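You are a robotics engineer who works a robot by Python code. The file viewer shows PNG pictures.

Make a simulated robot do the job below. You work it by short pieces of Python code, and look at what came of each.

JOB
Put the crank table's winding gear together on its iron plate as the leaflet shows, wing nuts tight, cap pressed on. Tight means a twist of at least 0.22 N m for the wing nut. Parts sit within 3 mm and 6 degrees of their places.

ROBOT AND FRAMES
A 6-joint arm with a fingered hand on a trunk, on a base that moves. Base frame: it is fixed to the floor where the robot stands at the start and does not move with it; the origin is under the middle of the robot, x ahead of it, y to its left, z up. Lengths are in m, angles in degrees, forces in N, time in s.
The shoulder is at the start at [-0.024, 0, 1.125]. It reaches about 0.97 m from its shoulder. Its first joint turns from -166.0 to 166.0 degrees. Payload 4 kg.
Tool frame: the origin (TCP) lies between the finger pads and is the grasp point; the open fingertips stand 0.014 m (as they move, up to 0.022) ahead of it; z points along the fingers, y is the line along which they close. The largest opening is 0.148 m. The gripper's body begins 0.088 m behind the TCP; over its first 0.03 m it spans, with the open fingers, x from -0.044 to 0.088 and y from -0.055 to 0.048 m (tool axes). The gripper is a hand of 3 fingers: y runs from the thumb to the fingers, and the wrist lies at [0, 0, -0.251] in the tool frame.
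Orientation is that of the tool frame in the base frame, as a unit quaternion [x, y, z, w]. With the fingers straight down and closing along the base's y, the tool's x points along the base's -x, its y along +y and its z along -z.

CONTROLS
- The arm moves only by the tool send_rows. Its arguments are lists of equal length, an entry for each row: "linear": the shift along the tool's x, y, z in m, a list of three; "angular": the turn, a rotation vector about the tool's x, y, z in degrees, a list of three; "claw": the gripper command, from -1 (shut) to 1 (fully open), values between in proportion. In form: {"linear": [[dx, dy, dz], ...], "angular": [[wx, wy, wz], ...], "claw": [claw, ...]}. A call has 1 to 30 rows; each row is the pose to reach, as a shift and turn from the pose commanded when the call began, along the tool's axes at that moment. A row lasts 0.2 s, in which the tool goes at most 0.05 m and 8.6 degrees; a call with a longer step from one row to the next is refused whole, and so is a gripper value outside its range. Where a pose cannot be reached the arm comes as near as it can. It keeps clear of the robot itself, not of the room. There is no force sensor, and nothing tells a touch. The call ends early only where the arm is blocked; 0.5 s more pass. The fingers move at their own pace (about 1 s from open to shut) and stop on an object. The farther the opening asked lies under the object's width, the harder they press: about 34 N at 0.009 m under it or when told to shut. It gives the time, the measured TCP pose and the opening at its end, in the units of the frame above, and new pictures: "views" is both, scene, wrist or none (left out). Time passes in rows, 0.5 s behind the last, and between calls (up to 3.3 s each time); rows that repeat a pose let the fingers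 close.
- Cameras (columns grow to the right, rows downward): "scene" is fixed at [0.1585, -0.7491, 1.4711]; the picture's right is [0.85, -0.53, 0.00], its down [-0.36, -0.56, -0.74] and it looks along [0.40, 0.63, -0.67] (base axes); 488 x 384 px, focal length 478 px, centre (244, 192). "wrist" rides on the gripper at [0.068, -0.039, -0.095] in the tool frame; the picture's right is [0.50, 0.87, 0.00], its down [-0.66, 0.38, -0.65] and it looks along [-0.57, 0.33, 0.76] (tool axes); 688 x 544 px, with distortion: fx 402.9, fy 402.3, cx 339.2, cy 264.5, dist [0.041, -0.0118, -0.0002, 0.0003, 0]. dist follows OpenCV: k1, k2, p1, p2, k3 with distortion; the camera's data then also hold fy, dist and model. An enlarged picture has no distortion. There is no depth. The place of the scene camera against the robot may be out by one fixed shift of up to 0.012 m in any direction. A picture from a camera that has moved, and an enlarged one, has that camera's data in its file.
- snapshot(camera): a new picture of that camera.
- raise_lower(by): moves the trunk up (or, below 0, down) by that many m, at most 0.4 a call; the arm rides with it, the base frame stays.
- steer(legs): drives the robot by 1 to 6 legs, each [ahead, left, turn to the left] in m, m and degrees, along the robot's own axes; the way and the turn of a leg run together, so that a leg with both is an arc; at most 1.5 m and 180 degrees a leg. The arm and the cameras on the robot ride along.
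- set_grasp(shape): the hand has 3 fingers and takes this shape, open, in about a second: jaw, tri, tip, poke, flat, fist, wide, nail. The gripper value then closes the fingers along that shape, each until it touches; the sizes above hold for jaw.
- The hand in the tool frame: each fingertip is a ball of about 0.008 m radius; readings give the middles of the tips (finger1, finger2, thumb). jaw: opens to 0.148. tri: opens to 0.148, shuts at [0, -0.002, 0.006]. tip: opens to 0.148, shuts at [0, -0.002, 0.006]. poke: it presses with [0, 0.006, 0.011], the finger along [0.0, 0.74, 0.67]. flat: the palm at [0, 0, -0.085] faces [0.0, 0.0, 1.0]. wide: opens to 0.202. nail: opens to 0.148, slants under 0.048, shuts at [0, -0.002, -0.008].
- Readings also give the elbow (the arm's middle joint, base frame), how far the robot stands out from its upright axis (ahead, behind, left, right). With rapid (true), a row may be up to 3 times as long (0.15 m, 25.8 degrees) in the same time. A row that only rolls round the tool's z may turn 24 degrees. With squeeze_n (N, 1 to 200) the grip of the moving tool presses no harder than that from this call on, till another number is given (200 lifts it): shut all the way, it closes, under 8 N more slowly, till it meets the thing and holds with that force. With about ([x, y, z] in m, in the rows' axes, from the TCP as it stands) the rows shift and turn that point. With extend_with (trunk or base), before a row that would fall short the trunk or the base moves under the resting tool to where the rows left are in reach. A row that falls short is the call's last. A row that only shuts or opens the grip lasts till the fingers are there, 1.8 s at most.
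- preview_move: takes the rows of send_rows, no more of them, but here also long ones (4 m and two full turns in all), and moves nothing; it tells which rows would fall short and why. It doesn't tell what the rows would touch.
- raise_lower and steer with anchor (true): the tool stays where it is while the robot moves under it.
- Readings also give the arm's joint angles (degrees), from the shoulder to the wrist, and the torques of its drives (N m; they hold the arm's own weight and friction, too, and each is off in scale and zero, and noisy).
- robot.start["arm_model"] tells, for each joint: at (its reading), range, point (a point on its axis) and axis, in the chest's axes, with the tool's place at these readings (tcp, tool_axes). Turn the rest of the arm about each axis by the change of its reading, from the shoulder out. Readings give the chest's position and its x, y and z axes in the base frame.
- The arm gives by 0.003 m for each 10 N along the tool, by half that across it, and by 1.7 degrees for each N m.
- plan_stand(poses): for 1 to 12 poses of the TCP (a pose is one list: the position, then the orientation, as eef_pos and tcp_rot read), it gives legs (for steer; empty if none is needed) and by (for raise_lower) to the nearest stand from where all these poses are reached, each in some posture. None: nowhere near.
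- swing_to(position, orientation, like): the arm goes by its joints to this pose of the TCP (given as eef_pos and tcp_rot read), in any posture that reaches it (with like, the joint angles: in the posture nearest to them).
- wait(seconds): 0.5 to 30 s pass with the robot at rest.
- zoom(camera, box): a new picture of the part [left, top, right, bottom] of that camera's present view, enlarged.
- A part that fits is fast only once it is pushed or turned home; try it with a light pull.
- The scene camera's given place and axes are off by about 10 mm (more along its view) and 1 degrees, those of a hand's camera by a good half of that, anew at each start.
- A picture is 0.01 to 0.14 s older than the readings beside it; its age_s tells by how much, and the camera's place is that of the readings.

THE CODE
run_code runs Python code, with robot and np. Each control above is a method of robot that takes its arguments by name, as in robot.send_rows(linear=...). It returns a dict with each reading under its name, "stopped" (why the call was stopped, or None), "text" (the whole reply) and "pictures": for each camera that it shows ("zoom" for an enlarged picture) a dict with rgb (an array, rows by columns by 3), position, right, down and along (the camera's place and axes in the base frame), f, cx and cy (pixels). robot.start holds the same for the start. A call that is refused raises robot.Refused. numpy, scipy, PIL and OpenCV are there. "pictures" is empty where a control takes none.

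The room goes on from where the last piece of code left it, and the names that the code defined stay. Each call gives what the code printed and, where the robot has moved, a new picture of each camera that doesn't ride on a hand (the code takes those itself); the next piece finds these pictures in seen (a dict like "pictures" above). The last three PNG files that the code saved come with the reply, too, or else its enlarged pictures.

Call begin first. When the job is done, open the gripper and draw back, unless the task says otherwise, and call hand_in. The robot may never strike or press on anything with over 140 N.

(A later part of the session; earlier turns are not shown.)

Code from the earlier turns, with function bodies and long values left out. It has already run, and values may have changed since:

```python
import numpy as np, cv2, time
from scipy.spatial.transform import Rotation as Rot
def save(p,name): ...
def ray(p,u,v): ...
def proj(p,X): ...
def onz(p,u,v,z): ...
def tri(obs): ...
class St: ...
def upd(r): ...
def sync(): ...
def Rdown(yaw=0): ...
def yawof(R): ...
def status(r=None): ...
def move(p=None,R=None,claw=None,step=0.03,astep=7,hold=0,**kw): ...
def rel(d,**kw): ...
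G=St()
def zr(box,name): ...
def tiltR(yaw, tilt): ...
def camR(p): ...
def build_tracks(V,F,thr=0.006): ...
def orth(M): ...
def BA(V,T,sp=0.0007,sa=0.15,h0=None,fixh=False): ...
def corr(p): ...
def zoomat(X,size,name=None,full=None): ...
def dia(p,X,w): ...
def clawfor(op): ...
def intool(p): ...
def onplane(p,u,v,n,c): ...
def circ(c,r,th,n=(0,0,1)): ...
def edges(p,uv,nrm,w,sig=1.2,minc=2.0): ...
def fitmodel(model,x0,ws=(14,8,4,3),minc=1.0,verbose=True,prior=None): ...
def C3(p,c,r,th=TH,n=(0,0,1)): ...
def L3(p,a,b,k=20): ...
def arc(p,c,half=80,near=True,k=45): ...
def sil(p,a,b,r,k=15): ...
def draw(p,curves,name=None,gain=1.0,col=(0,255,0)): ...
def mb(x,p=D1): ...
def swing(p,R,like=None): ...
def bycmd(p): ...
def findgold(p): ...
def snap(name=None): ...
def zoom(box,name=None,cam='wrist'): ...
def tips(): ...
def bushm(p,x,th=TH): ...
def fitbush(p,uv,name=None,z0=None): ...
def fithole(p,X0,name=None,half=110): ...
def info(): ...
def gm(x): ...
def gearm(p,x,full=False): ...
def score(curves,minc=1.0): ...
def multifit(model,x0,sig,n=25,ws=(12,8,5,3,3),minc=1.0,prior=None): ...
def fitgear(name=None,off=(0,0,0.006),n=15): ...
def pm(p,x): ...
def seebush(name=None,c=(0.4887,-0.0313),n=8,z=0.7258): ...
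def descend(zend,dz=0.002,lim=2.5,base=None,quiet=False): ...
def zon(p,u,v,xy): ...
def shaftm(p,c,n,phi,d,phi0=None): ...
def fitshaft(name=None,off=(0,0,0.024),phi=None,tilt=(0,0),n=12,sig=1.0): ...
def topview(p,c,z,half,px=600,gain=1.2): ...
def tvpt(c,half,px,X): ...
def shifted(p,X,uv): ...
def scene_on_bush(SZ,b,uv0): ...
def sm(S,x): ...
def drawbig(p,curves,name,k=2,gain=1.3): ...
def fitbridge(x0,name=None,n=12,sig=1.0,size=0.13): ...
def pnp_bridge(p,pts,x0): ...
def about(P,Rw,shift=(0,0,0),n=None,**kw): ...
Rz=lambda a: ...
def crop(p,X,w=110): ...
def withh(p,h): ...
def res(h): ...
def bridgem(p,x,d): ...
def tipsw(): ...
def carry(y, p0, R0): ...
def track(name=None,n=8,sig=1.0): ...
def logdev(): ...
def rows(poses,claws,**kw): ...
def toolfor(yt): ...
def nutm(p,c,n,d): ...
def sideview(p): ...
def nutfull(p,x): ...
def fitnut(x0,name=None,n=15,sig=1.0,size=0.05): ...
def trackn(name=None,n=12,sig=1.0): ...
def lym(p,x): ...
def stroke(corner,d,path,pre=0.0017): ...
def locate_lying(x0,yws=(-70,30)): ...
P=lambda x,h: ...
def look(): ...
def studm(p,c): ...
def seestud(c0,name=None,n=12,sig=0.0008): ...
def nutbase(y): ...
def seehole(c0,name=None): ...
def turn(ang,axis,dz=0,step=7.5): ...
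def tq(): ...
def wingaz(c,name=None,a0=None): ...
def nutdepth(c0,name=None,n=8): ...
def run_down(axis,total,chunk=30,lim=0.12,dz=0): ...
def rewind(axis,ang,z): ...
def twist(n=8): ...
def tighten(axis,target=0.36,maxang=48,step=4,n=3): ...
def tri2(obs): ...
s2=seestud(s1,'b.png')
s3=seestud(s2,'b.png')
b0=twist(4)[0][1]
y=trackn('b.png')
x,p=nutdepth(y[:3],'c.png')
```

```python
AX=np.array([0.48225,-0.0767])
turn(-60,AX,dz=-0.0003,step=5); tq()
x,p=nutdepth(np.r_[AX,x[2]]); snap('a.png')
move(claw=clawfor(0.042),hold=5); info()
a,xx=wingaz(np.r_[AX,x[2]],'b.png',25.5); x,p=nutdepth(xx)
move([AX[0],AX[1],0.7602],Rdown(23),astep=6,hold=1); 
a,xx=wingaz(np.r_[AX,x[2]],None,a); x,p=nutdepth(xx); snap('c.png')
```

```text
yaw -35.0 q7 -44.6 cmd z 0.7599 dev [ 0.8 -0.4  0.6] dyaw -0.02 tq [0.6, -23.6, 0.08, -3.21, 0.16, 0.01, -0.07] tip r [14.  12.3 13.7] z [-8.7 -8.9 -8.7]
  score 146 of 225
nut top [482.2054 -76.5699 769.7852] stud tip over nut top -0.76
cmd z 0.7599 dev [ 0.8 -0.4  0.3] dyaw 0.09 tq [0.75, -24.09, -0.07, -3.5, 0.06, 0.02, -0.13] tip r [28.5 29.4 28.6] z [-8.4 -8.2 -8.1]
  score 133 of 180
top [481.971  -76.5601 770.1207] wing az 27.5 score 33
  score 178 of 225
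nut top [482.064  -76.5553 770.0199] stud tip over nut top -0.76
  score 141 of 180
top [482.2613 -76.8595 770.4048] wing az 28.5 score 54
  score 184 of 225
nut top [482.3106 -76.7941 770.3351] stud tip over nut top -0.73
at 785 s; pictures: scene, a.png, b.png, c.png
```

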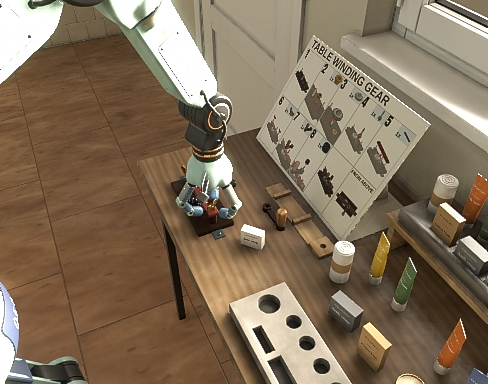

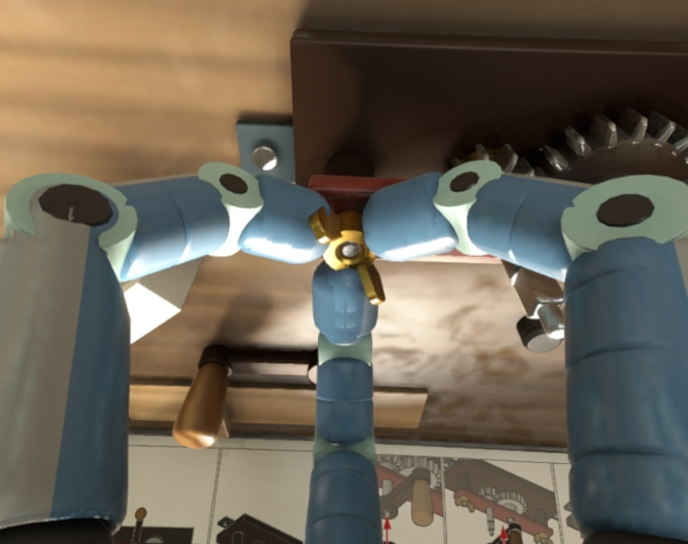

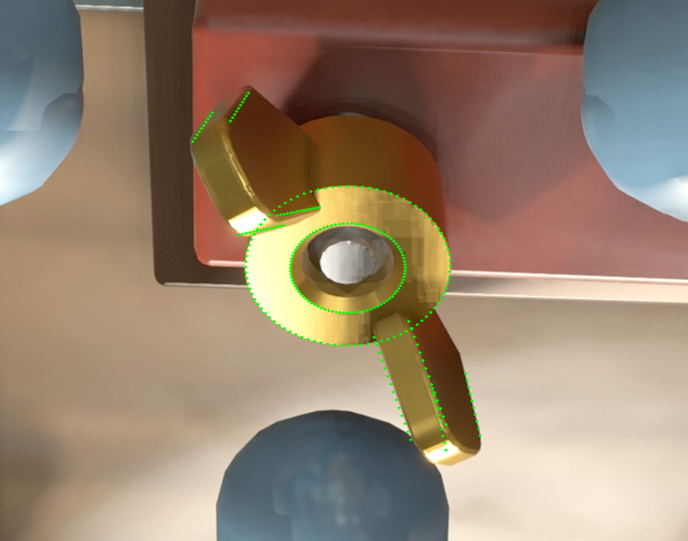

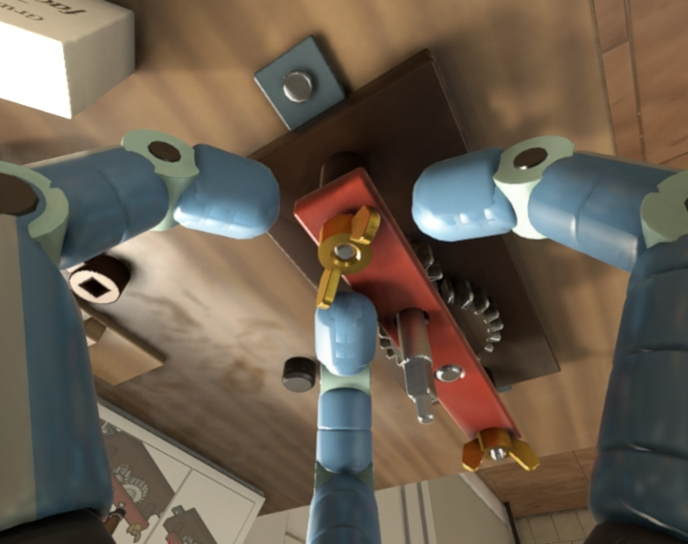

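```python
W=dict(a=28.0,z=0.7702,tot=58.0)
def stroke(zt,opn=0.042,sq=5,ps_end=-35.0,pics=False):
    ps=25+((W['a']-2-25+30)%60-30)
    assert 15<=ps<=30, ps
    move([AX[0],AX[1],zt],Rdown(ps),astep=8)
    move(claw=-1,squeeze_n=sq,hold=5); t1=np.array(G.last['fingertips'])
    turn(ps_end-ps,AX,dz=-0.00016,step=7.5); tw=G.last['joint torques'][-1]+0.117; t2=np.array(G.last['fingertips'])
    if pics: snap('a.png')
    move(claw=clawfor(opn),hold=4)
    assert G.last['opening']>opn-0.006
    move([AX[0],AX[1],zt],Rdown(24),astep=8,hold=1)
    pred=W['a']+ps_end-ps
    a,xx=wingaz(np.r_[AX,W['z']],'b.png' if pics else None,pred); d=(W['a']-a)%180; W['a']=a; W['tot']+=d; W['z']=xx[2]
    G.dep+=d/360*0.001; x,p=nutdepth(xx)
    print('>>> ps %.0f turned %.0f tot %.0f dep %.2f twist %.2f r'%(ps,d,W['tot'],x[3]*1000,tw),np.hypot(*t2[:,:2].T).round(4)*1000,'stop',G.last['stopped'])
    return d
import io,contextlib
def quiet(f,*a,**k):
    s=io.StringIO()
    try:
        with contextlib.redirect_stdout(s): r=f(*a,**k)
    finally:
        print('\n'.join(l for l in s.getvalue().split('\n') if l.startswith('>>>') or 'WARN' in l or 'STOP' in l))
    return r
for i in range(5):
    d=quiet(stroke,0.7602,pics=(i==4))
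    if abs(d-60)>12: break
```

```text
>>> ps 26 turned 59 tot 117 dep -0.57 twist 0.02 r [12.  14.  13.3] stop None
>>> ps 27 turned 60 tot 177 dep -0.40 twist 0.06 r [13.  13.2 13.6] stop None
>>> ps 27 turned 63 tot 240 dep -0.23 twist 0.03 r [14.  13.8 13. ] stop None
>>> ps 24 turned 56 tot 296 dep -0.08 twist 0.01 r [12.3 12.1 14.1] stop None
>>> ps 28 turned 57 tot 353 dep 0.09 twist -0.00 r [14.4 13.6 14.2] stop None
at 831 s; pictures: scene, a.png, b.png
```

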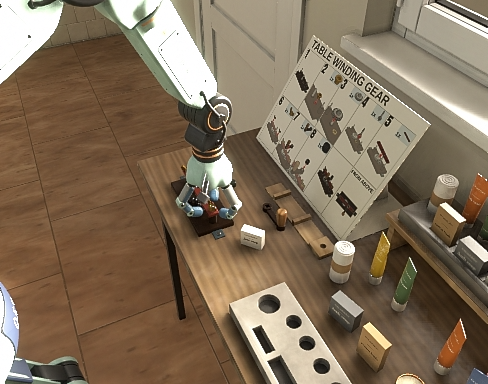

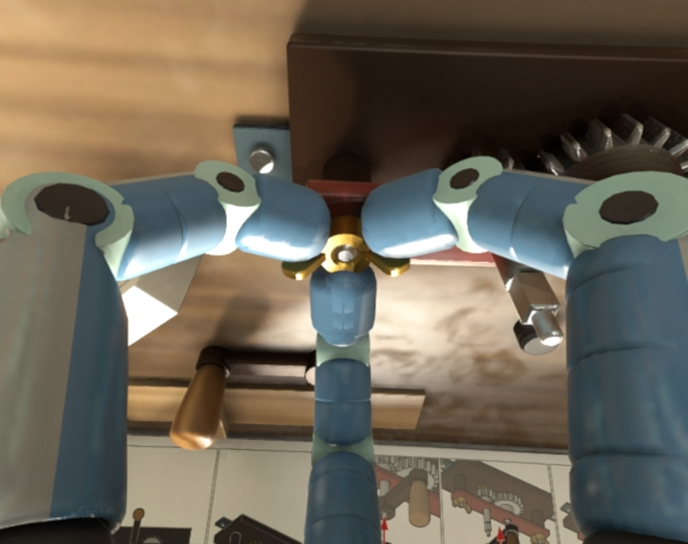

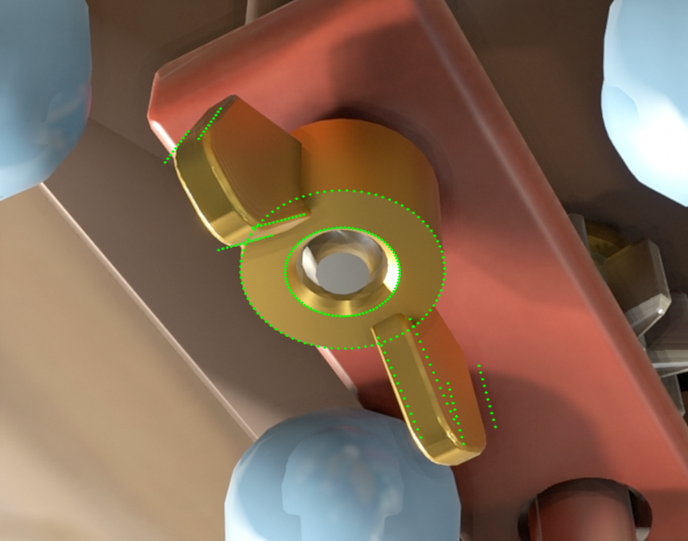

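```python
def stroke2(zt,opn=0.042,sq=5,ps=26.0,ps_end=-35.0,pics=False):
    move([AX[0],AX[1],zt],Rdown(ps),astep=8)
    move(claw=-1,squeeze_n=sq,hold=4)
    turn(ps_end-ps,AX,dz=-0.00016,step=7.5); tw=G.last['joint torques'][-1]+0.117; t2=np.array(G.last['fingertips'])
    if pics: snap('a.png')
    move(claw=clawfor(opn),hold=4)
    assert G.last['opening']>opn-0.006
    move([AX[0],AX[1],zt],Rdown(ps),astep=8,hold=1)
    W['nom']-=60; W['tot']+=60; d0=G.dep
    a,xx=wingaz(np.r_[AX,W['z']],'b.png' if pics else None,W['nom']); W['a']=a; W['z']=xx[2]
    G.dep+=0.001/6; x,p=nutdepth(xx,'c.png' if pics else None); e=(a-W['nom']+90)%180-90
    print('>>> az err %.0f tot %.0f dep %.2f twist %.2f r'%(e,W['tot'],x[3]*1000,tw),np.hypot(*t2[:,:2].T).round(4)*1000,'z',t2[:,2]*1000,'stop',G.last['stopped'])
    return abs(e)<14 and tw<0.1 and not G.last['stopped']
W['nom']=87.0; W['tot']=358
for i in range(8):
    if not quiet(stroke2,0.7602,pics=(i==7)): break
```

```text
>>> az err 3 tot 418 dep 0.26 twist 0.06 r [13.5 12.3 17.3] z [-9.  -7.8 -8.8] stop None
>>> az err 4 tot 478 dep 0.42 twist 0.03 r [11.  14.1 14.5] z [-7.9 -9.5 -8.2] stop None
>>> az err 3 tot 538 dep 0.59 twist -0.02 r [14.9 12.3 18.6] z [-10.4  -7.4  -9.5] stop None
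>>> az err 1 tot 598 dep 0.76 twist 0.01 r [13.8 13.4 15.6] z [-8.3 -9.2 -9. ] stop None
>>> az err 3 tot 658 dep 0.93 twist 0.02 r [12.5 14.  12.1] z [ -8.  -10.1  -9.1] stop None
>>> az err 2 tot 718 dep 1.09 twist -0.02 r [15.3 12.2 15.5] z [-9.5 -7.7 -9.2] stop None
>>> az err 3 tot 778 dep 1.24 twist -0.01 r [12.6 13.5 17.9] z [-8.  -8.6 -8. ] stop None
>>> az err 4 tot 838 dep 1.43 twist 0.01 r [13.6 16.8 12.7] z [-8.7 -8.9 -7.9] stop None
at 901 s; pictures: scene, a.png, b.png, c.png
```

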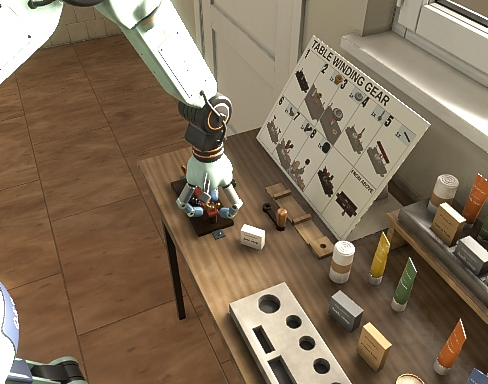

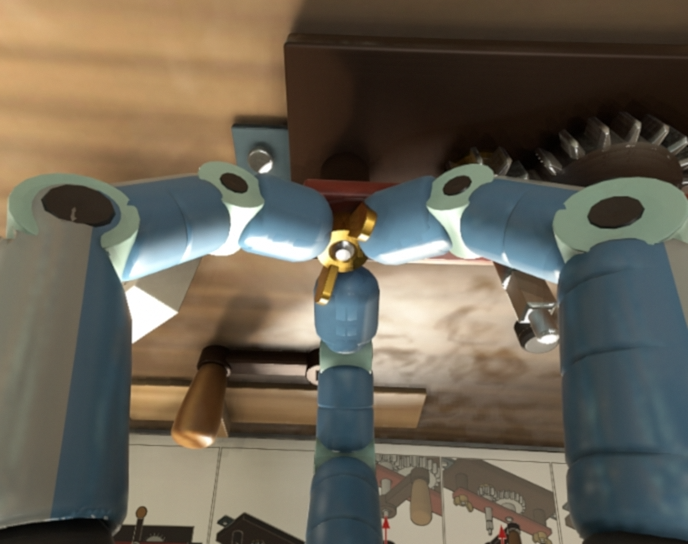

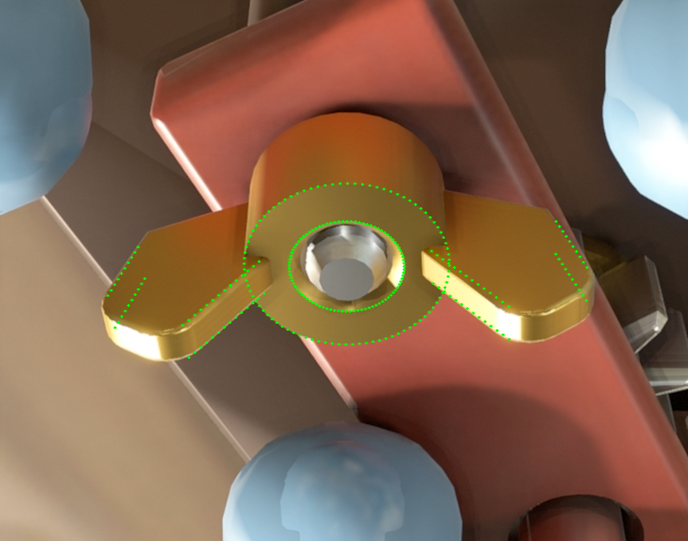

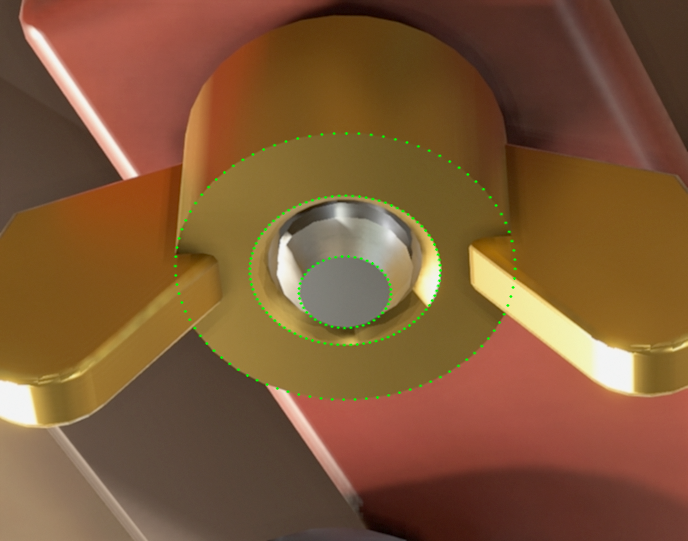

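```python
for i in range(9):
    if not quiet(stroke2,0.7602,pics=(i==8)) or G.dep>0.00295: break
```

```text
>>> az err 4 tot 898 dep 1.57 twist 0.06 r [17.6 12.5 15.7] z [-8.9 -7.4 -9.3] stop None
>>> az err 2 tot 958 dep 1.75 twist -0.01 r [14.1 13.8 17. ] z [-8.4 -7.6 -7.6] stop None
>>> az err 3 tot 1018 dep 1.92 twist 0.02 r [13.  12.6 12.9] z [-8.  -8.3 -8. ] stop None
>>> az err 4 tot 1078 dep 2.08 twist 0.01 r [17.1 13.4 14. ] z [-9.1 -7.1 -9. ] stop None
>>> az err 4 tot 1138 dep 2.24 twist 0.08 r [13.7 12.9 18.7] z [-9.4 -8.1 -8.8] stop None
>>> az err 4 tot 1198 dep 2.42 twist 0.05 r [11.4 14.7 14.4] z [-8.6 -9.3 -9.1] stop None
>>> az err 3 tot 1258 dep 2.59 twist -0.00 r [17.5 12.5 14.5] z [-8.3 -7.3 -9. ] stop None
>>> az err 1 tot 1318 dep 2.78 twist 0.06 r [14.1 11.3 12.9] z [-7.6 -8.7 -7.6] stop None
>>> az err 1 tot 1378 dep 2.92 twist 0.02 r [12.9 11.8 14.2] z [-9.  -8.5 -7.9] stop None
at 987 s; pictures: scene, a.png, b.png, c.png
```

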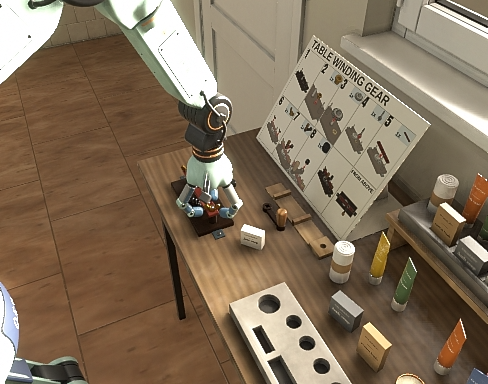

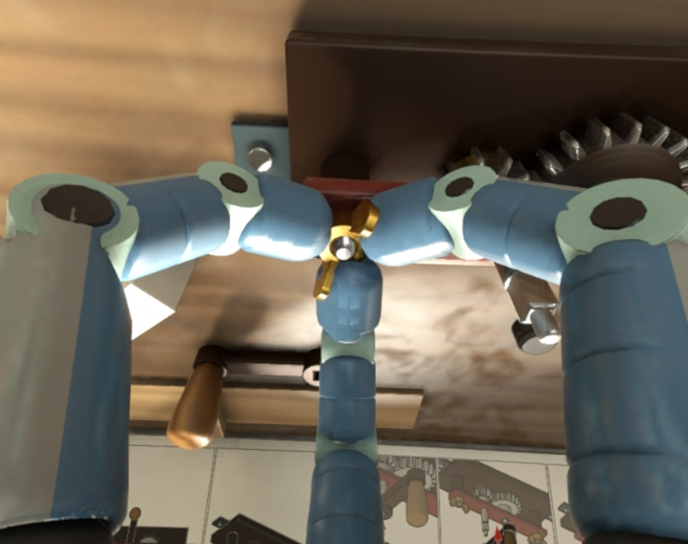

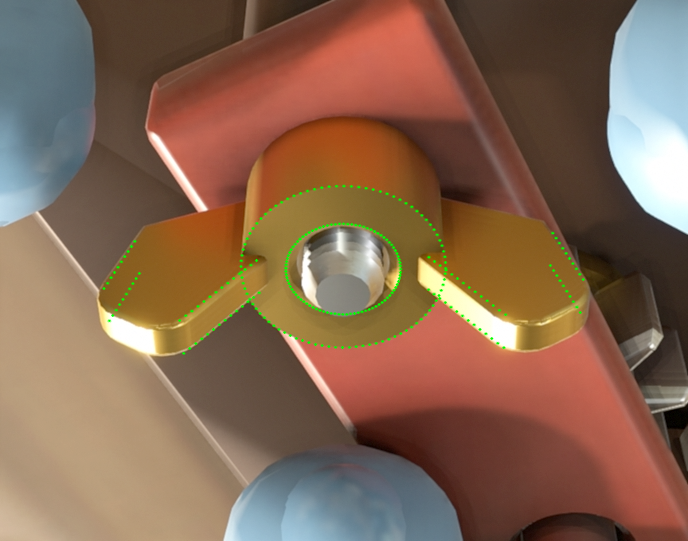

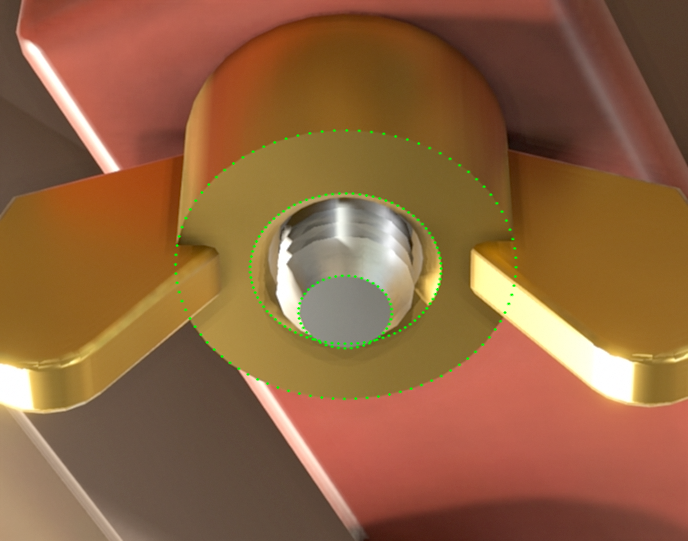

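```python
move([AX[0],AX[1],0.84],step=0.015)
upd(robot.set_grasp(shape='jaw')); G.claw=1
move(claw=clawfor(0.044),hold=5,squeeze_n=200); info()
move([AX[0],AX[1],0.785],Rdown(28),step=0.015); move([AX[0],AX[1],0.7745],step=0.004,hold=1); info()
Z0,sd=twist(16); print(Z0,sd)
a,xx=wingaz(np.r_[AX,W['z']],'b.png',148); snap('a.png')
```

```text
cmd z 0.8400 dev [ 1.  -0.5 -0.5] dyaw 0.01 tq [0.66, -22.74, 0.1, -4.1, 0.05, -0.01, -0.11] tip r [29.  29.4 29.9] z [5.6 6.1 5.5]
cmd z 0.7745 dev [-0.5 -0.9  0.5] dyaw 0.13 tq [0.85, -24.06, 0.08, -3.1, 0.12, -0.07, -0.15] tip r [29.  29.4 29.9] z [5.6 6.1 5.5]
[  0.65   -23.8019  -0.0412  -3.5112   0.0556   0.01    -0.1113] 0.018328597873268977
  score 120 of 180
top [482.2526 -77.1758 766.435 ] wing az 148.0 score 41
at 1003 s; pictures: scene, b.png, a.png
```

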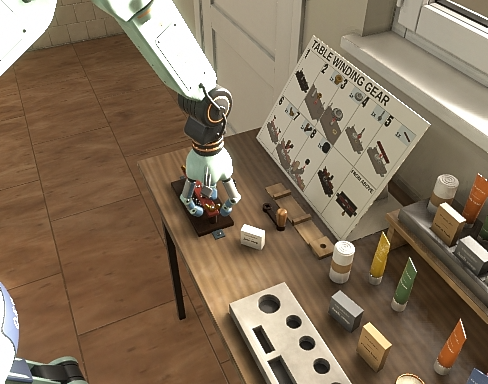

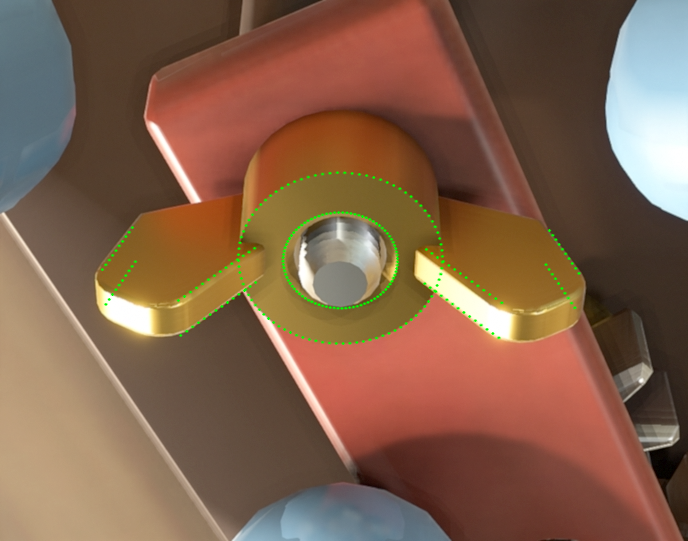

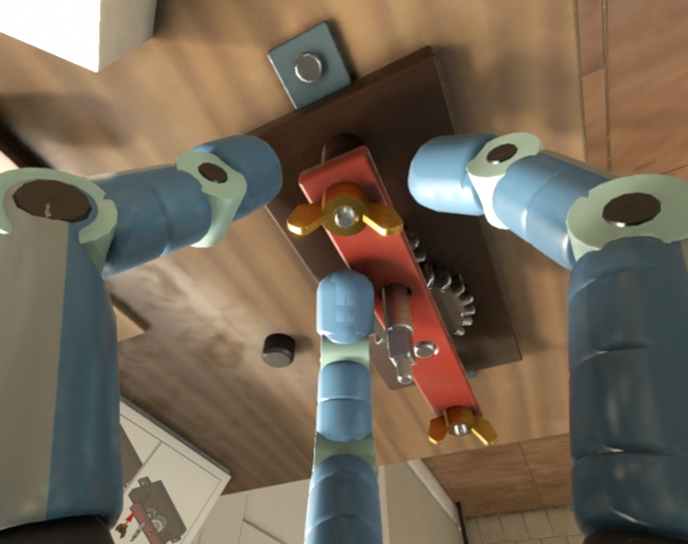

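```python
AX=np.array([0.48225,-0.0770])
move([AX[0],AX[1],0.7745],claw=clawfor(0.0165),hold=6); info()
tw=tighten(AX,0.33,maxang=72,step=8,n=3); snap('a.png')
a,xx=wingaz(np.r_[AX,W['z']],'b.png',148-60)
```

```text
cmd z 0.7745 dev [-1.1 -0.9 -0.3] dyaw 0.02 tq [0.56, -24.32, -0.2, -5.34, -0.08, -0.94, -0.07] tip r [ 9.2 10.1  9.2] z [1.5 2.5 1. ]
ang 8 twist 0.018 dq [ 0.8  1.2 -0.4 -0.2 -0.4] dev [-1.  -0.5 -0.3] dyaw 0.17 tips [[11.0, 1.0, 2.0], [-9.0, 5.0, 2.0], [1.0, -9.0, 1.0]]
ang 16 twist 0.028 dq [ 1.1  1.  -0.4 -0.2 -0.4] dev [-0.8 -0.4 -0.3] dyaw 0.17 tips [[11.0, 1.0, 2.0], [-9.0, 5.0, 2.0], [1.0, -9.0, 1.0]]
ang 24 twist 0.021 dq [ 1.2  0.9 -0.5 -0.2 -0.4] dev [-0.5  1.2  0.5] dyaw 0.01 tips [[10.0, 2.0, 1.0], [-9.0, 5.0, 2.0], [1.0, -9.0, 1.0]]
ang 32 twist 0.041 dq [ 1.2  1.1 -0.6 -0.2 -0.4] dev [-0.4  1.3  0.5] dyaw 0.22 tips [[10.0, 2.0, 1.0], [-9.0, 5.0, 2.0], [1.0, -9.0, 1.0]]
ang 40 twist 0.015 dq [ 1.1  1.2 -0.5 -0.2 -0.4] dev [-0.3  1.4  0.4] dyaw 0.29 tips [[10.0, 2.0, 1.0], [-9.0, 5.0, 2.0], [1.0, -9.0, 1.0]]
ang 48 twist 0.015 dq [ 2.2  1.5  0.2 -0.4 -0.1] dev [-0.   1.3  0.4] dyaw -0.04 tips [[10.0, 2.0, 1.0], [-9.0, 5.0, 2.0], [1.0, -9.0, 1.0]]
ang 56 twist 0.028 dq [ 2.   1.3  0.1 -0.4 -0.1] dev [0.2 2.1 0.2] dyaw -0.02 tips [[10.0, 2.0, 1.0], [-9.0, 5.0, 2.0], [1.0, -9.0, 1.0]]
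ang 64 twist 0.035 dq [ 2.2  1.5  0.5 -0.4  0.1] dev [0.3 2.1 0.2] dyaw 0.11 tips [[10.0, 2.0, 1.0], [-9.0, 6.0, 2.0], [1.0, -9.0, 1.0]]
ang 72 twist 0.025 dq [ 1.3  2.1  1.4 -0.2  0.4] dev [0.3 2.  0.2] dyaw 0.20 tips [[10.0, 2.0, 1.0], [-9.0, 6.0, 2.0], [-0.0, -9.0, 1.0]]
  score 39 of 180
top [490.6015 -79.3759 754.9404] wing az 113.0 score 19
at 1029 s; pictures: scene, a.png, b.png
```

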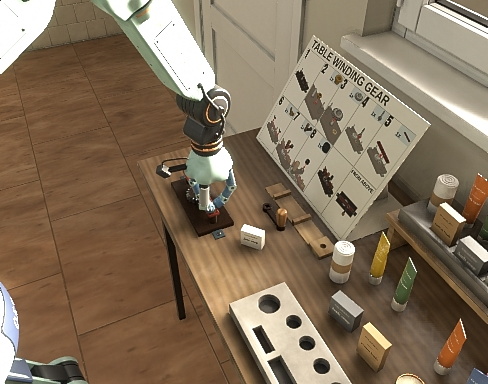

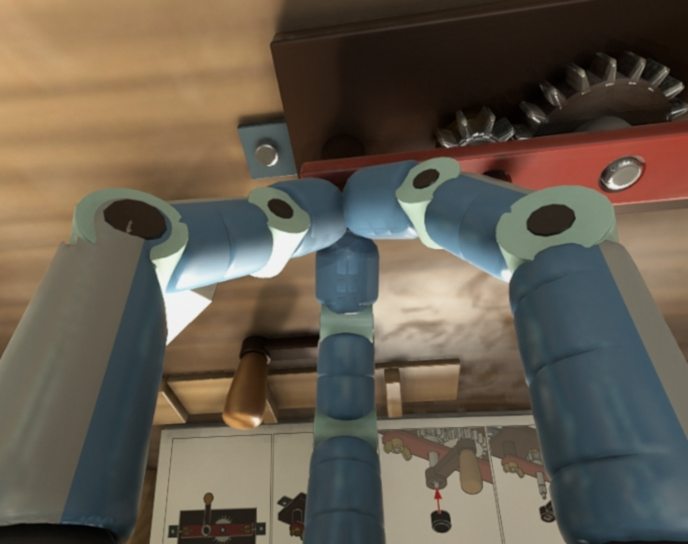

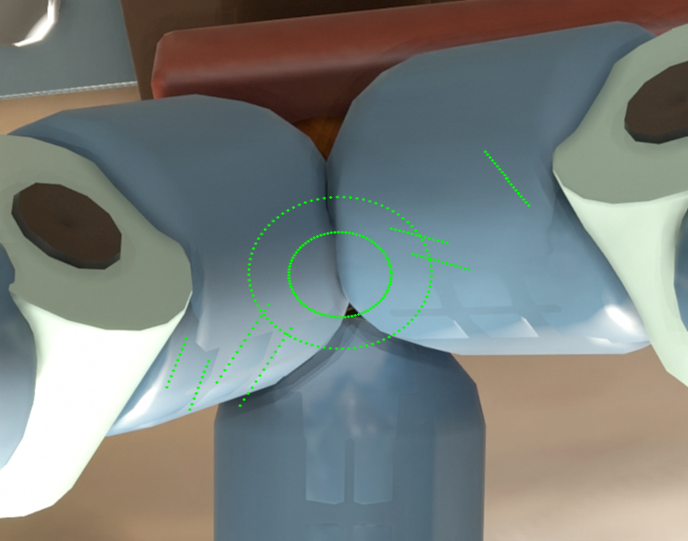

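```python
print(G.claw,G.last['opening'],clawfor(0.0165),clawfor(0.044))
move(claw=clawfor(0.044),hold=6); info()
move([AX[0],AX[1],0.7745],Rdown(24),hold=1)
a,xx=wingaz(np.r_[AX,W['z']],'b.png'); x,p=nutdepth(xx,'c.png'); snap('a.png')
```

```text
-0.777027027027027 0.0195 -0.777027027027027 -0.4054054054054054
cmd z 0.7745 dev [ 0.6 -0.6 -0.1] dyaw 0.21 tq [0.64, -23.63, 0.08, -3.68, 0.07, 0.04, -0.12] tip r [29.6 30.5 29.6] z [6.  5.6 5.7]
  score 112 of 180
top [482.1975 -77.05   766.3377] wing az 84.0 score 36
  score 157 of 225
nut top [482.2006 -77.0193 766.3564] stud tip over nut top 3.07
at 1034 s; pictures: scene, b.png, c.png, a.png
```

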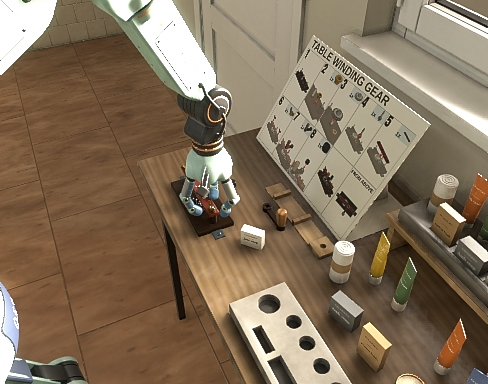

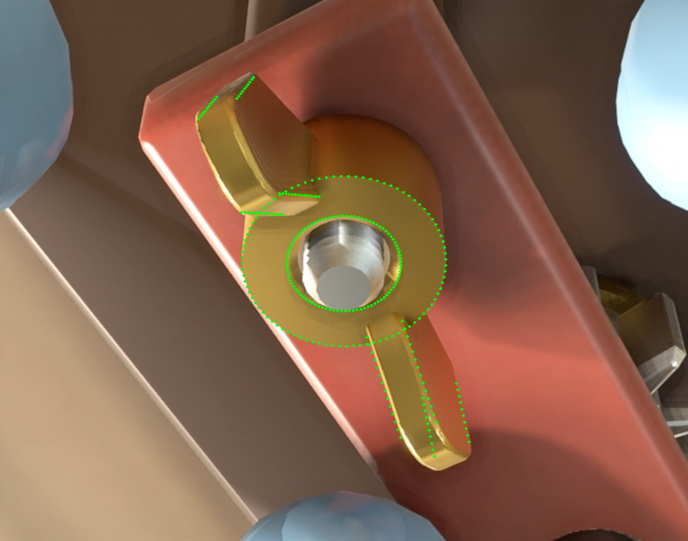

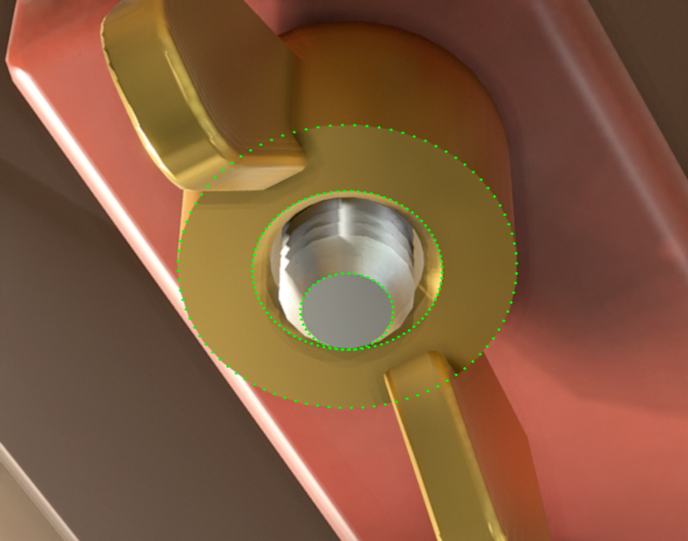

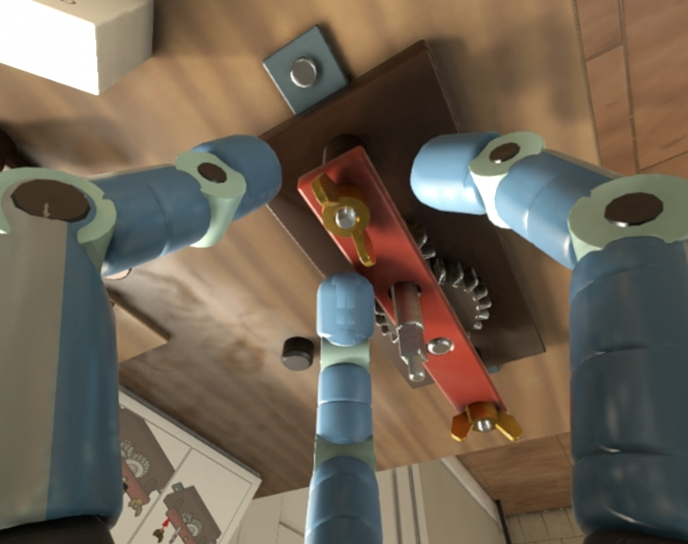

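```python
move([AX[0],AX[1],0.7740],Rdown(25),hold=1)
move(claw=clawfor(0.0165),hold=6); info(); print(G.last['opening'])
tw=tighten(AX,0.33,maxang=72,step=6,n=3); snap('a.png')
```

```text
cmd z 0.7740 dev [0.8 0.4 0.5] dyaw -0.18 tq [0.54, -19.98, 0.02, -1.84, 0.02, 0.31, -0.04] tip r [ 9.8 14.3 13.7] z [4.7 4.7 5.1]
0.0157
ang 6 twist 0.045 dq [-0.3  2.2  1.8  0.1  0.6] dev [2.  0.3 0.4] dyaw 0.23 tips [[13.0, 7.0, 7.0], [-14.0, 8.0, 6.0], [-0.0, -15.0, 6.0]]
ang 12 twist 0.045 dq [-0.4  1.6  1.9  0.2  0.7] dev [1.1 0.2 0.5] dyaw -0.14 tips [[14.0, 8.0, 6.0], [-14.0, 8.0, 6.0], [0.0, -17.0, 6.0]]
ang 18 twist 0.051 dq [-0.8  1.4  1.6  0.3  0.7] dev [1.5 0.  0.3] dyaw 0.11 tips [[14.0, 8.0, 6.0], [-14.0, 8.0, 6.0], [-0.0, -15.0, 6.0]]
ang 24 twist 0.048 dq [-0.8  1.2  1.5  0.3  0.7] dev [ 1.5 -0.2  0.3] dyaw 0.03 tips [[14.0, 8.0, 6.0], [-14.0, 8.0, 6.0], [-0.0, -15.0, 6.0]]
ang 30 twist 0.048 dq [-1.   1.5  2.   0.3  0.8] dev [1.5 0.1 0.5] dyaw 0.19 tips [[14.0, 8.0, 6.0], [-14.0, 8.0, 6.0], [-1.0, -16.0, 6.0]]
ang 36 twist 0.061 dq [-1.3  1.9  2.   0.4  0.8] dev [ 1.5 -0.4  0.6] dyaw 0.22 tips [[14.0, 8.0, 6.0], [-14.0, 8.0, 6.0], [-1.0, -16.0, 6.0]]
ang 42 twist 0.075 dq [-1.3  1.8  2.   0.4  0.8] dev [ 1.7 -0.6  0.7] dyaw -0.02 tips [[13.0, 7.0, 6.0], [-14.0, 8.0, 6.0], [0.0, -16.0, 7.0]]
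ang 48 twist 0.081 dq [-1.8  1.8  2.3  0.5  1. ] dev [ 1.3 -0.7  0.8] dyaw 0.40 tips [[13.0, 7.0, 6.0], [-14.0, 8.0, 6.0], [0.0, -16.0, 7.0]]
ang 54 twist 0.078 dq [-2.3  2.5  2.6  0.7  0.9] dev [0.2 0.7 0.6] dyaw 0.29 tips [[13.0, 7.0, 6.0], [-14.0, 8.0, 6.0], [0.0, -16.0, 7.0]]
ang 60 twist 0.105 dq [-2.1  1.2  1.5  0.6  0.7] dev [0.5 0.3 1. ] dyaw 0.09 tips [[13.0, 7.0, 6.0], [-14.0, 8.0, 6.0], [0.0, -16.0, 7.0]]
ang 66 twist 0.095 dq [-2.4  1.8  2.3  0.7  0.9] dev [ 1.8 -1.8  0.6] dyaw 0.29 tips [[13.0, 7.0, 6.0], [-14.0, 8.0, 6.0], [0.0, -16.0, 7.0]]
ang 72 twist 0.128 dq [-3.3  2.2  1.9  0.9  0.6] dev [ 1.5 -1.2  0.1] dyaw 0.23 tips [[15.0, 8.0, 6.0], [-14.0, 8.0, 6.0], [0.0, -16.0, 7.0]]
at 1066 s; pictures: scene, a.png
```

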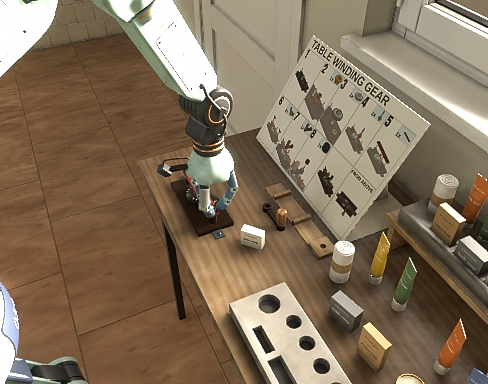

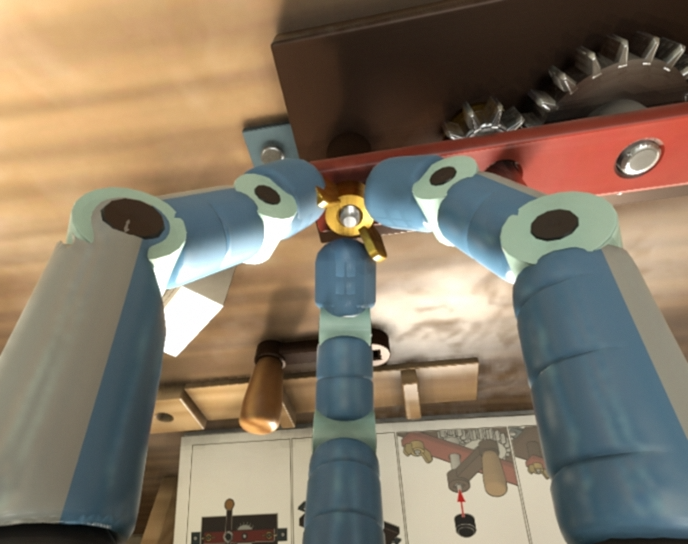

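```python
turn(8,AX,step=4); move(claw=clawfor(0.044),hold=6); info()
move([AX[0],AX[1],0.7745],Rdown(24),hold=1)
a,xx=wingaz(np.r_[AX,W['z']],'b.png',25); x,p=nutdepth(xx,'c.png'); snap('a.png')
```

```text
cmd z 0.7740 dev [-1.   1.   0.2] dyaw -0.15 tq [0.79, -23.81, 0.12, -3.52, 0.06, 0.03, -0.12] tip r [29.1 29.5 29.5] z [6.  5.9 6.2]
  score 111 of 180
top [482.4901 -77.1115 766.8319] wing az 24.0 score 36
  score 167 of 225
nut top [482.5261 -77.0386 766.7579] stud tip over nut top 3.15
at 1071 s; pictures: scene, b.png, c.png, a.png
```

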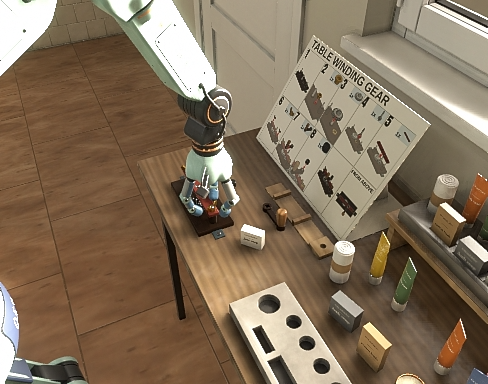

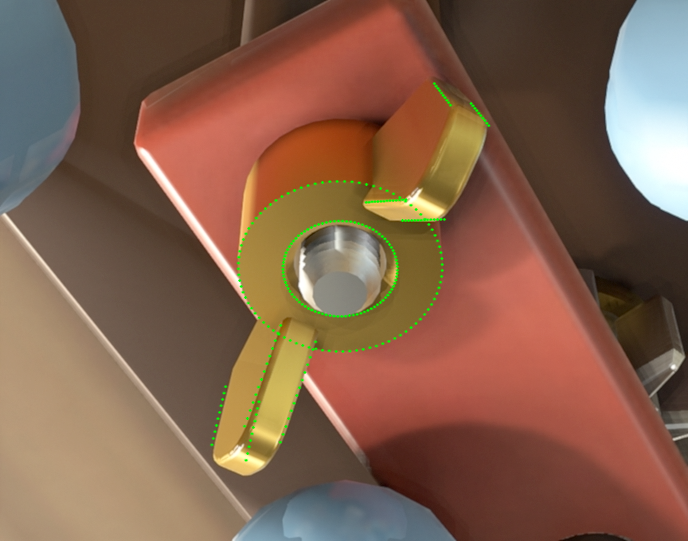

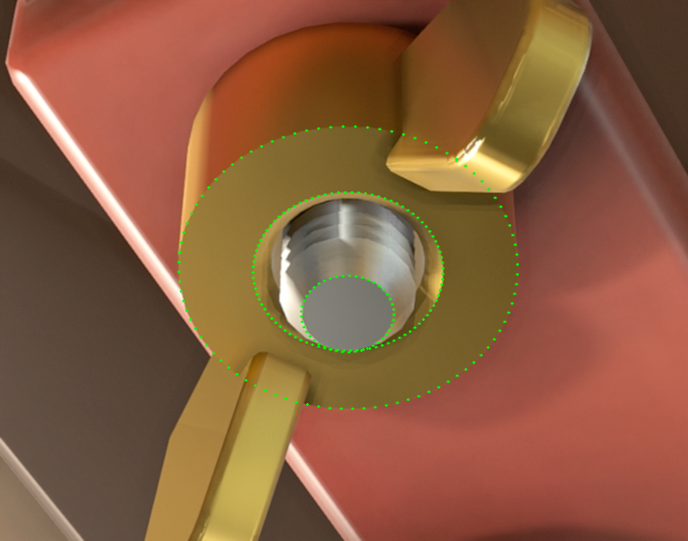

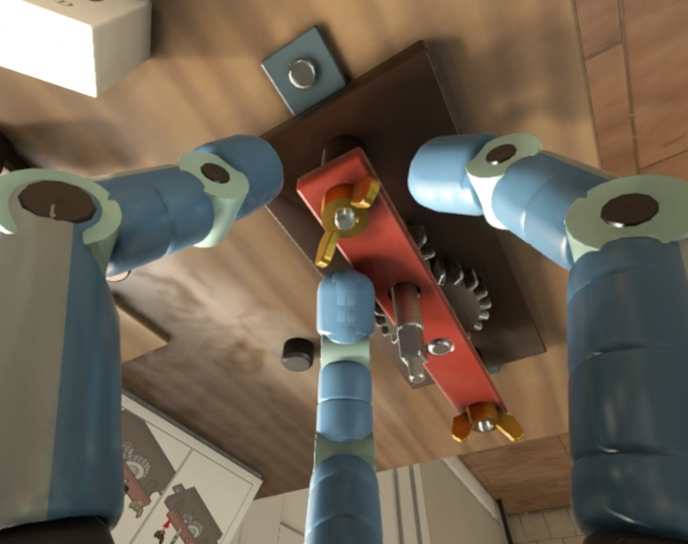

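```python
move([AX[0]+0.0001,AX[1],0.7746],Rdown(24),claw=clawfor(0.024),hold=4); move(claw=clawfor(0.0165),hold=5); info(); print(G.last['opening'])
tw=tighten(AX,0.335,maxang=72,step=6,n=3); snap('a.png')
```

```text
cmd z 0.7746 dev [-0.5  1.1  0.6] dyaw 0.01 tq [2.85, -23.52, 0.14, -3.25, -0.53, -0.19, -0.08] tip r [9.6 8.6 9.5] z [1.8 2.4 0.4]
0.0191
ang 6 twist 0.005 dq [ 2.4  0.9  0.3 -0.5 -0. ] dev [-0.1  1.3  0.5] dyaw -0.17 tips [[8.0, 6.0, 2.0], [-7.0, 5.0, 2.0], [0.0, -10.0, 0.0]]
ang 12 twist 0.041 dq [ 2.4  1.3  0.4 -0.5 -0.1] dev [0.7 1.7 0.4] dyaw 0.05 tips [[9.0, 5.0, 2.0], [-6.0, 7.0, 2.0], [0.0, -10.0, 0.0]]
ang 18 twist 0.048 dq [ 1.8  1.9  0.8 -0.4  0.1] dev [0.7 1.7 0.6] dyaw -0.04 tips [[10.0, 4.0, 1.0], [-7.0, 9.0, 2.0], [-0.0, -9.0, 1.0]]
ang 24 twist 0.045 dq [ 1.8  1.6  1.  -0.3  0.3] dev [0.9 2.  0.8] dyaw 0.00 tips [[10.0, 3.0, 2.0], [-5.0, 8.0, 2.0], [0.0, -10.0, 1.0]]
ang 30 twist 0.045 dq [ 2.1  1.9  1.  -0.4  0.2] dev [0.8 1.4 1.3] dyaw 0.16 tips [[9.0, 4.0, 2.0], [-5.0, 9.0, 2.0], [-0.0, -9.0, 1.0]]
ang 36 twist 0.095 dq [ 1.7  1.8  1.1 -0.3  0.4] dev [1.  2.  1.3] dyaw 0.18 tips [[9.0, 3.0, 2.0], [-5.0, 9.0, 2.0], [-0.0, -10.0, 2.0]]
ang 42 twist 0.105 dq [ 2.1  2.2  1.5 -0.3  0.5] dev [1.5 2.2 1.1] dyaw 0.28 tips [[8.0, 2.0, 2.0], [-2.0, 9.0, 1.0], [-0.0, -10.0, 1.0]]
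ang 48 twist 0.128 dq [ 1.9  2.8  1.8 -0.3  0.5] dev [0.6 2.9 1.5] dyaw 0.10 tips [[11.0, 2.0, 2.0], [-0.0, 9.0, -1.0], [0.0, -9.0, 2.0]]
ang 54 twist 0.101 dq [ 2.2  2.6  1.8 -0.3  0.6] dev [1.6 0.7 1.3] dyaw 0.09 tips [[11.0, 2.0, 2.0], [-0.0, 9.0, -1.0], [0.0, -8.0, 1.0]]
ang 60 twist 0.165 dq [0.7 3.4 2.4 0.  0.7] dev [2.1 0.7 1.3] dyaw 0.11 tips [[11.0, 2.0, 2.0], [1.0, 8.0, -1.0], [0.0, -10.0, 0.0]]
ang 66 twist 0.198 dq [0.3 3.6 2.1 0.1 0.7] dev [2.7 1.4 2.1] dyaw 0.31 tips [[11.0, 2.0, 2.0], [2.0, 8.0, -1.0], [-0.0, -11.0, 2.0]]
ang 72 twist 0.161 dq [0.3 3.3 2.6 0.1 0.7] dev [2.8 0.4 1.6] dyaw 0.35 tips [[10.0, 2.0, 2.0], [1.0, 9.0, -1.0], [0.0, -10.0, 2.0]]
at 1105 s; pictures: scene, a.png
```

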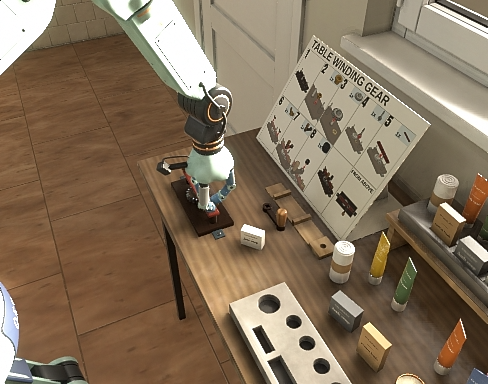

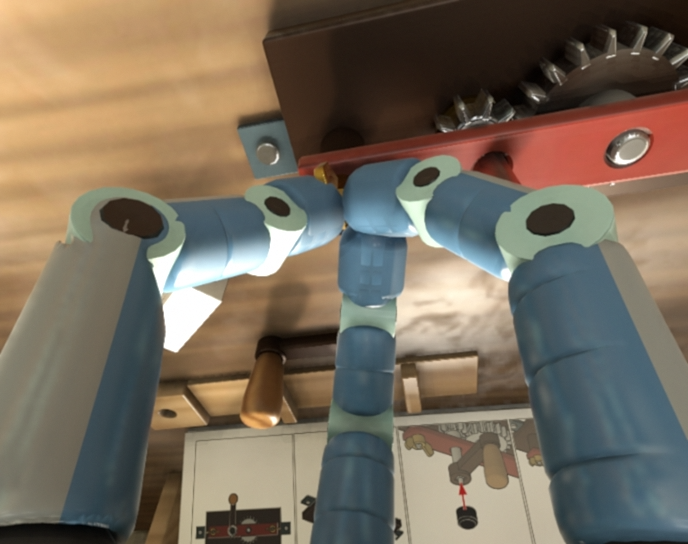

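```python
turn(30,AX,step=5); move(claw=clawfor(0.044),hold=6); info()
move([AX[0],AX[1],0.7745],Rdown(24),hold=1)
a,xx=wingaz(np.r_[AX,W['z']],'b.png',0); x,p=nutdepth(xx,'c.png'); snap('a.png')
```

```text
cmd z 0.7746 dev [ 0.1 -0.2  0.7] dyaw 0.06 tq [0.2, -23.76, -0.04, -3.52, 0.05, 0.02, -0.13] tip r [30.2 30.4 30.4] z [6.5 5.8 6.3]
  score 121 of 180
top [482.2251 -77.2412 766.6403] wing az 5.0 score 30
  score 169 of 225
nut top [482.2158 -77.204  766.6495] stud tip over nut top 3.16
at 1111 s; pictures: scene, b.png, c.png, a.png
```

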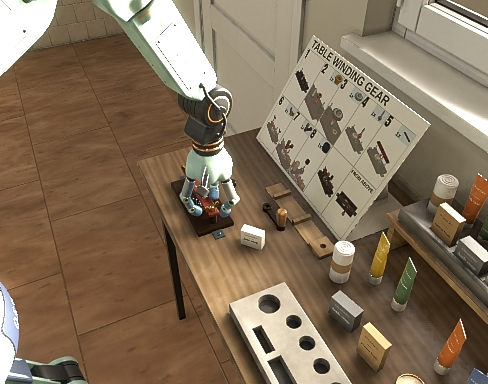

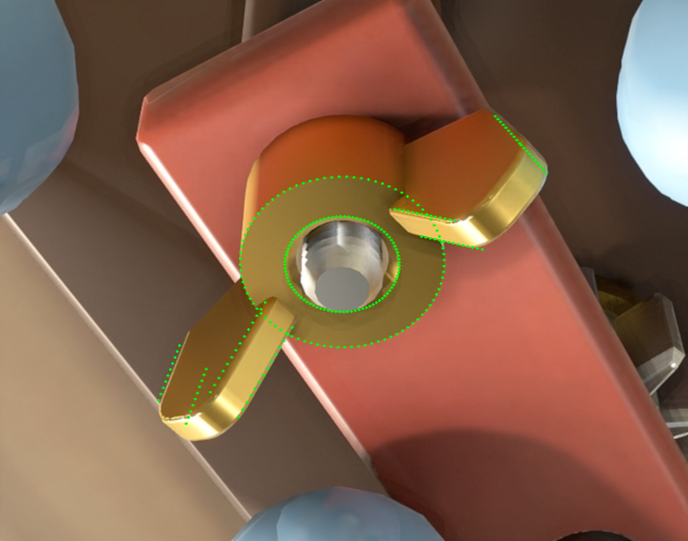

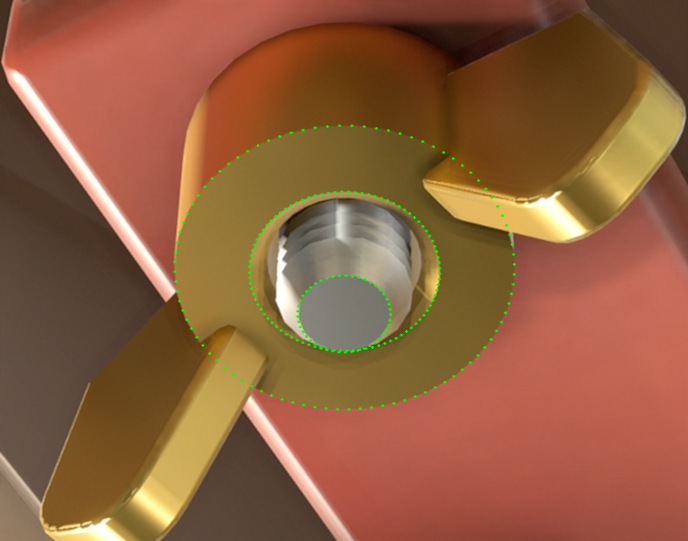

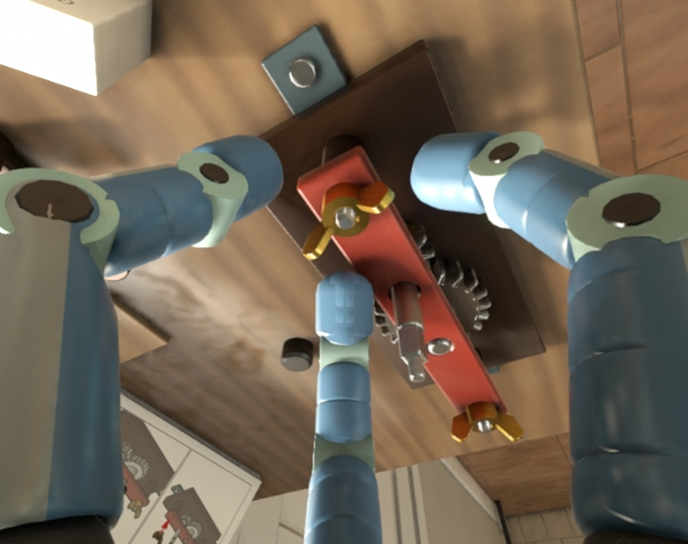

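```python
la=np.radians(263); TL=Rot.from_rotvec(np.radians(8)*np.array([-np.sin(la),np.cos(la),0])); U=TL.apply([0,0,1]); print(U)
Cc=np.r_[AX,0.7692]; off=0.0012*np.array([np.cos(np.radians(94)),np.sin(np.radians(94)),0])
move([AX[0],AX[1],0.80],Rdown(4),step=0.01)
move(Cc+0.031*U+off,TL*Rdown(4),claw=clawfor(0.0168),hold=8); info(); print(G.last['opening'])
Z0,sd=twist(12); print(Z0)
move(Cc+0.006*U+off,step=0.003,hold=2); info(); print(G.last['opening']); snap('a.png')
```

```text
[-0.017  -0.1381  0.9903]
cmd z 0.7999 dev [0.1 0.1 1.1] dyaw 0.13 tq [0.75, -23.41, 0.11, -3.71, 0.14, 0.03, -0.09] tip r [16.  16.5 16.6] z [6.1 6.3 5.9]
0.0174
[  0.8    -23.1467  -0.0033  -3.6267   0.1342   0.0125  -0.1175]
cmd z 0.7751 dev [ 0.  -1.   0.3] dyaw 0.13 tq [0.73, -23.92, 0.04, -3.15, 0.12, -0.04, -0.13] tip r [16.  15.8 16.6] z [6.1 5.2 5.9]
0.0174
at 1122 s; pictures: scene, a.png
```

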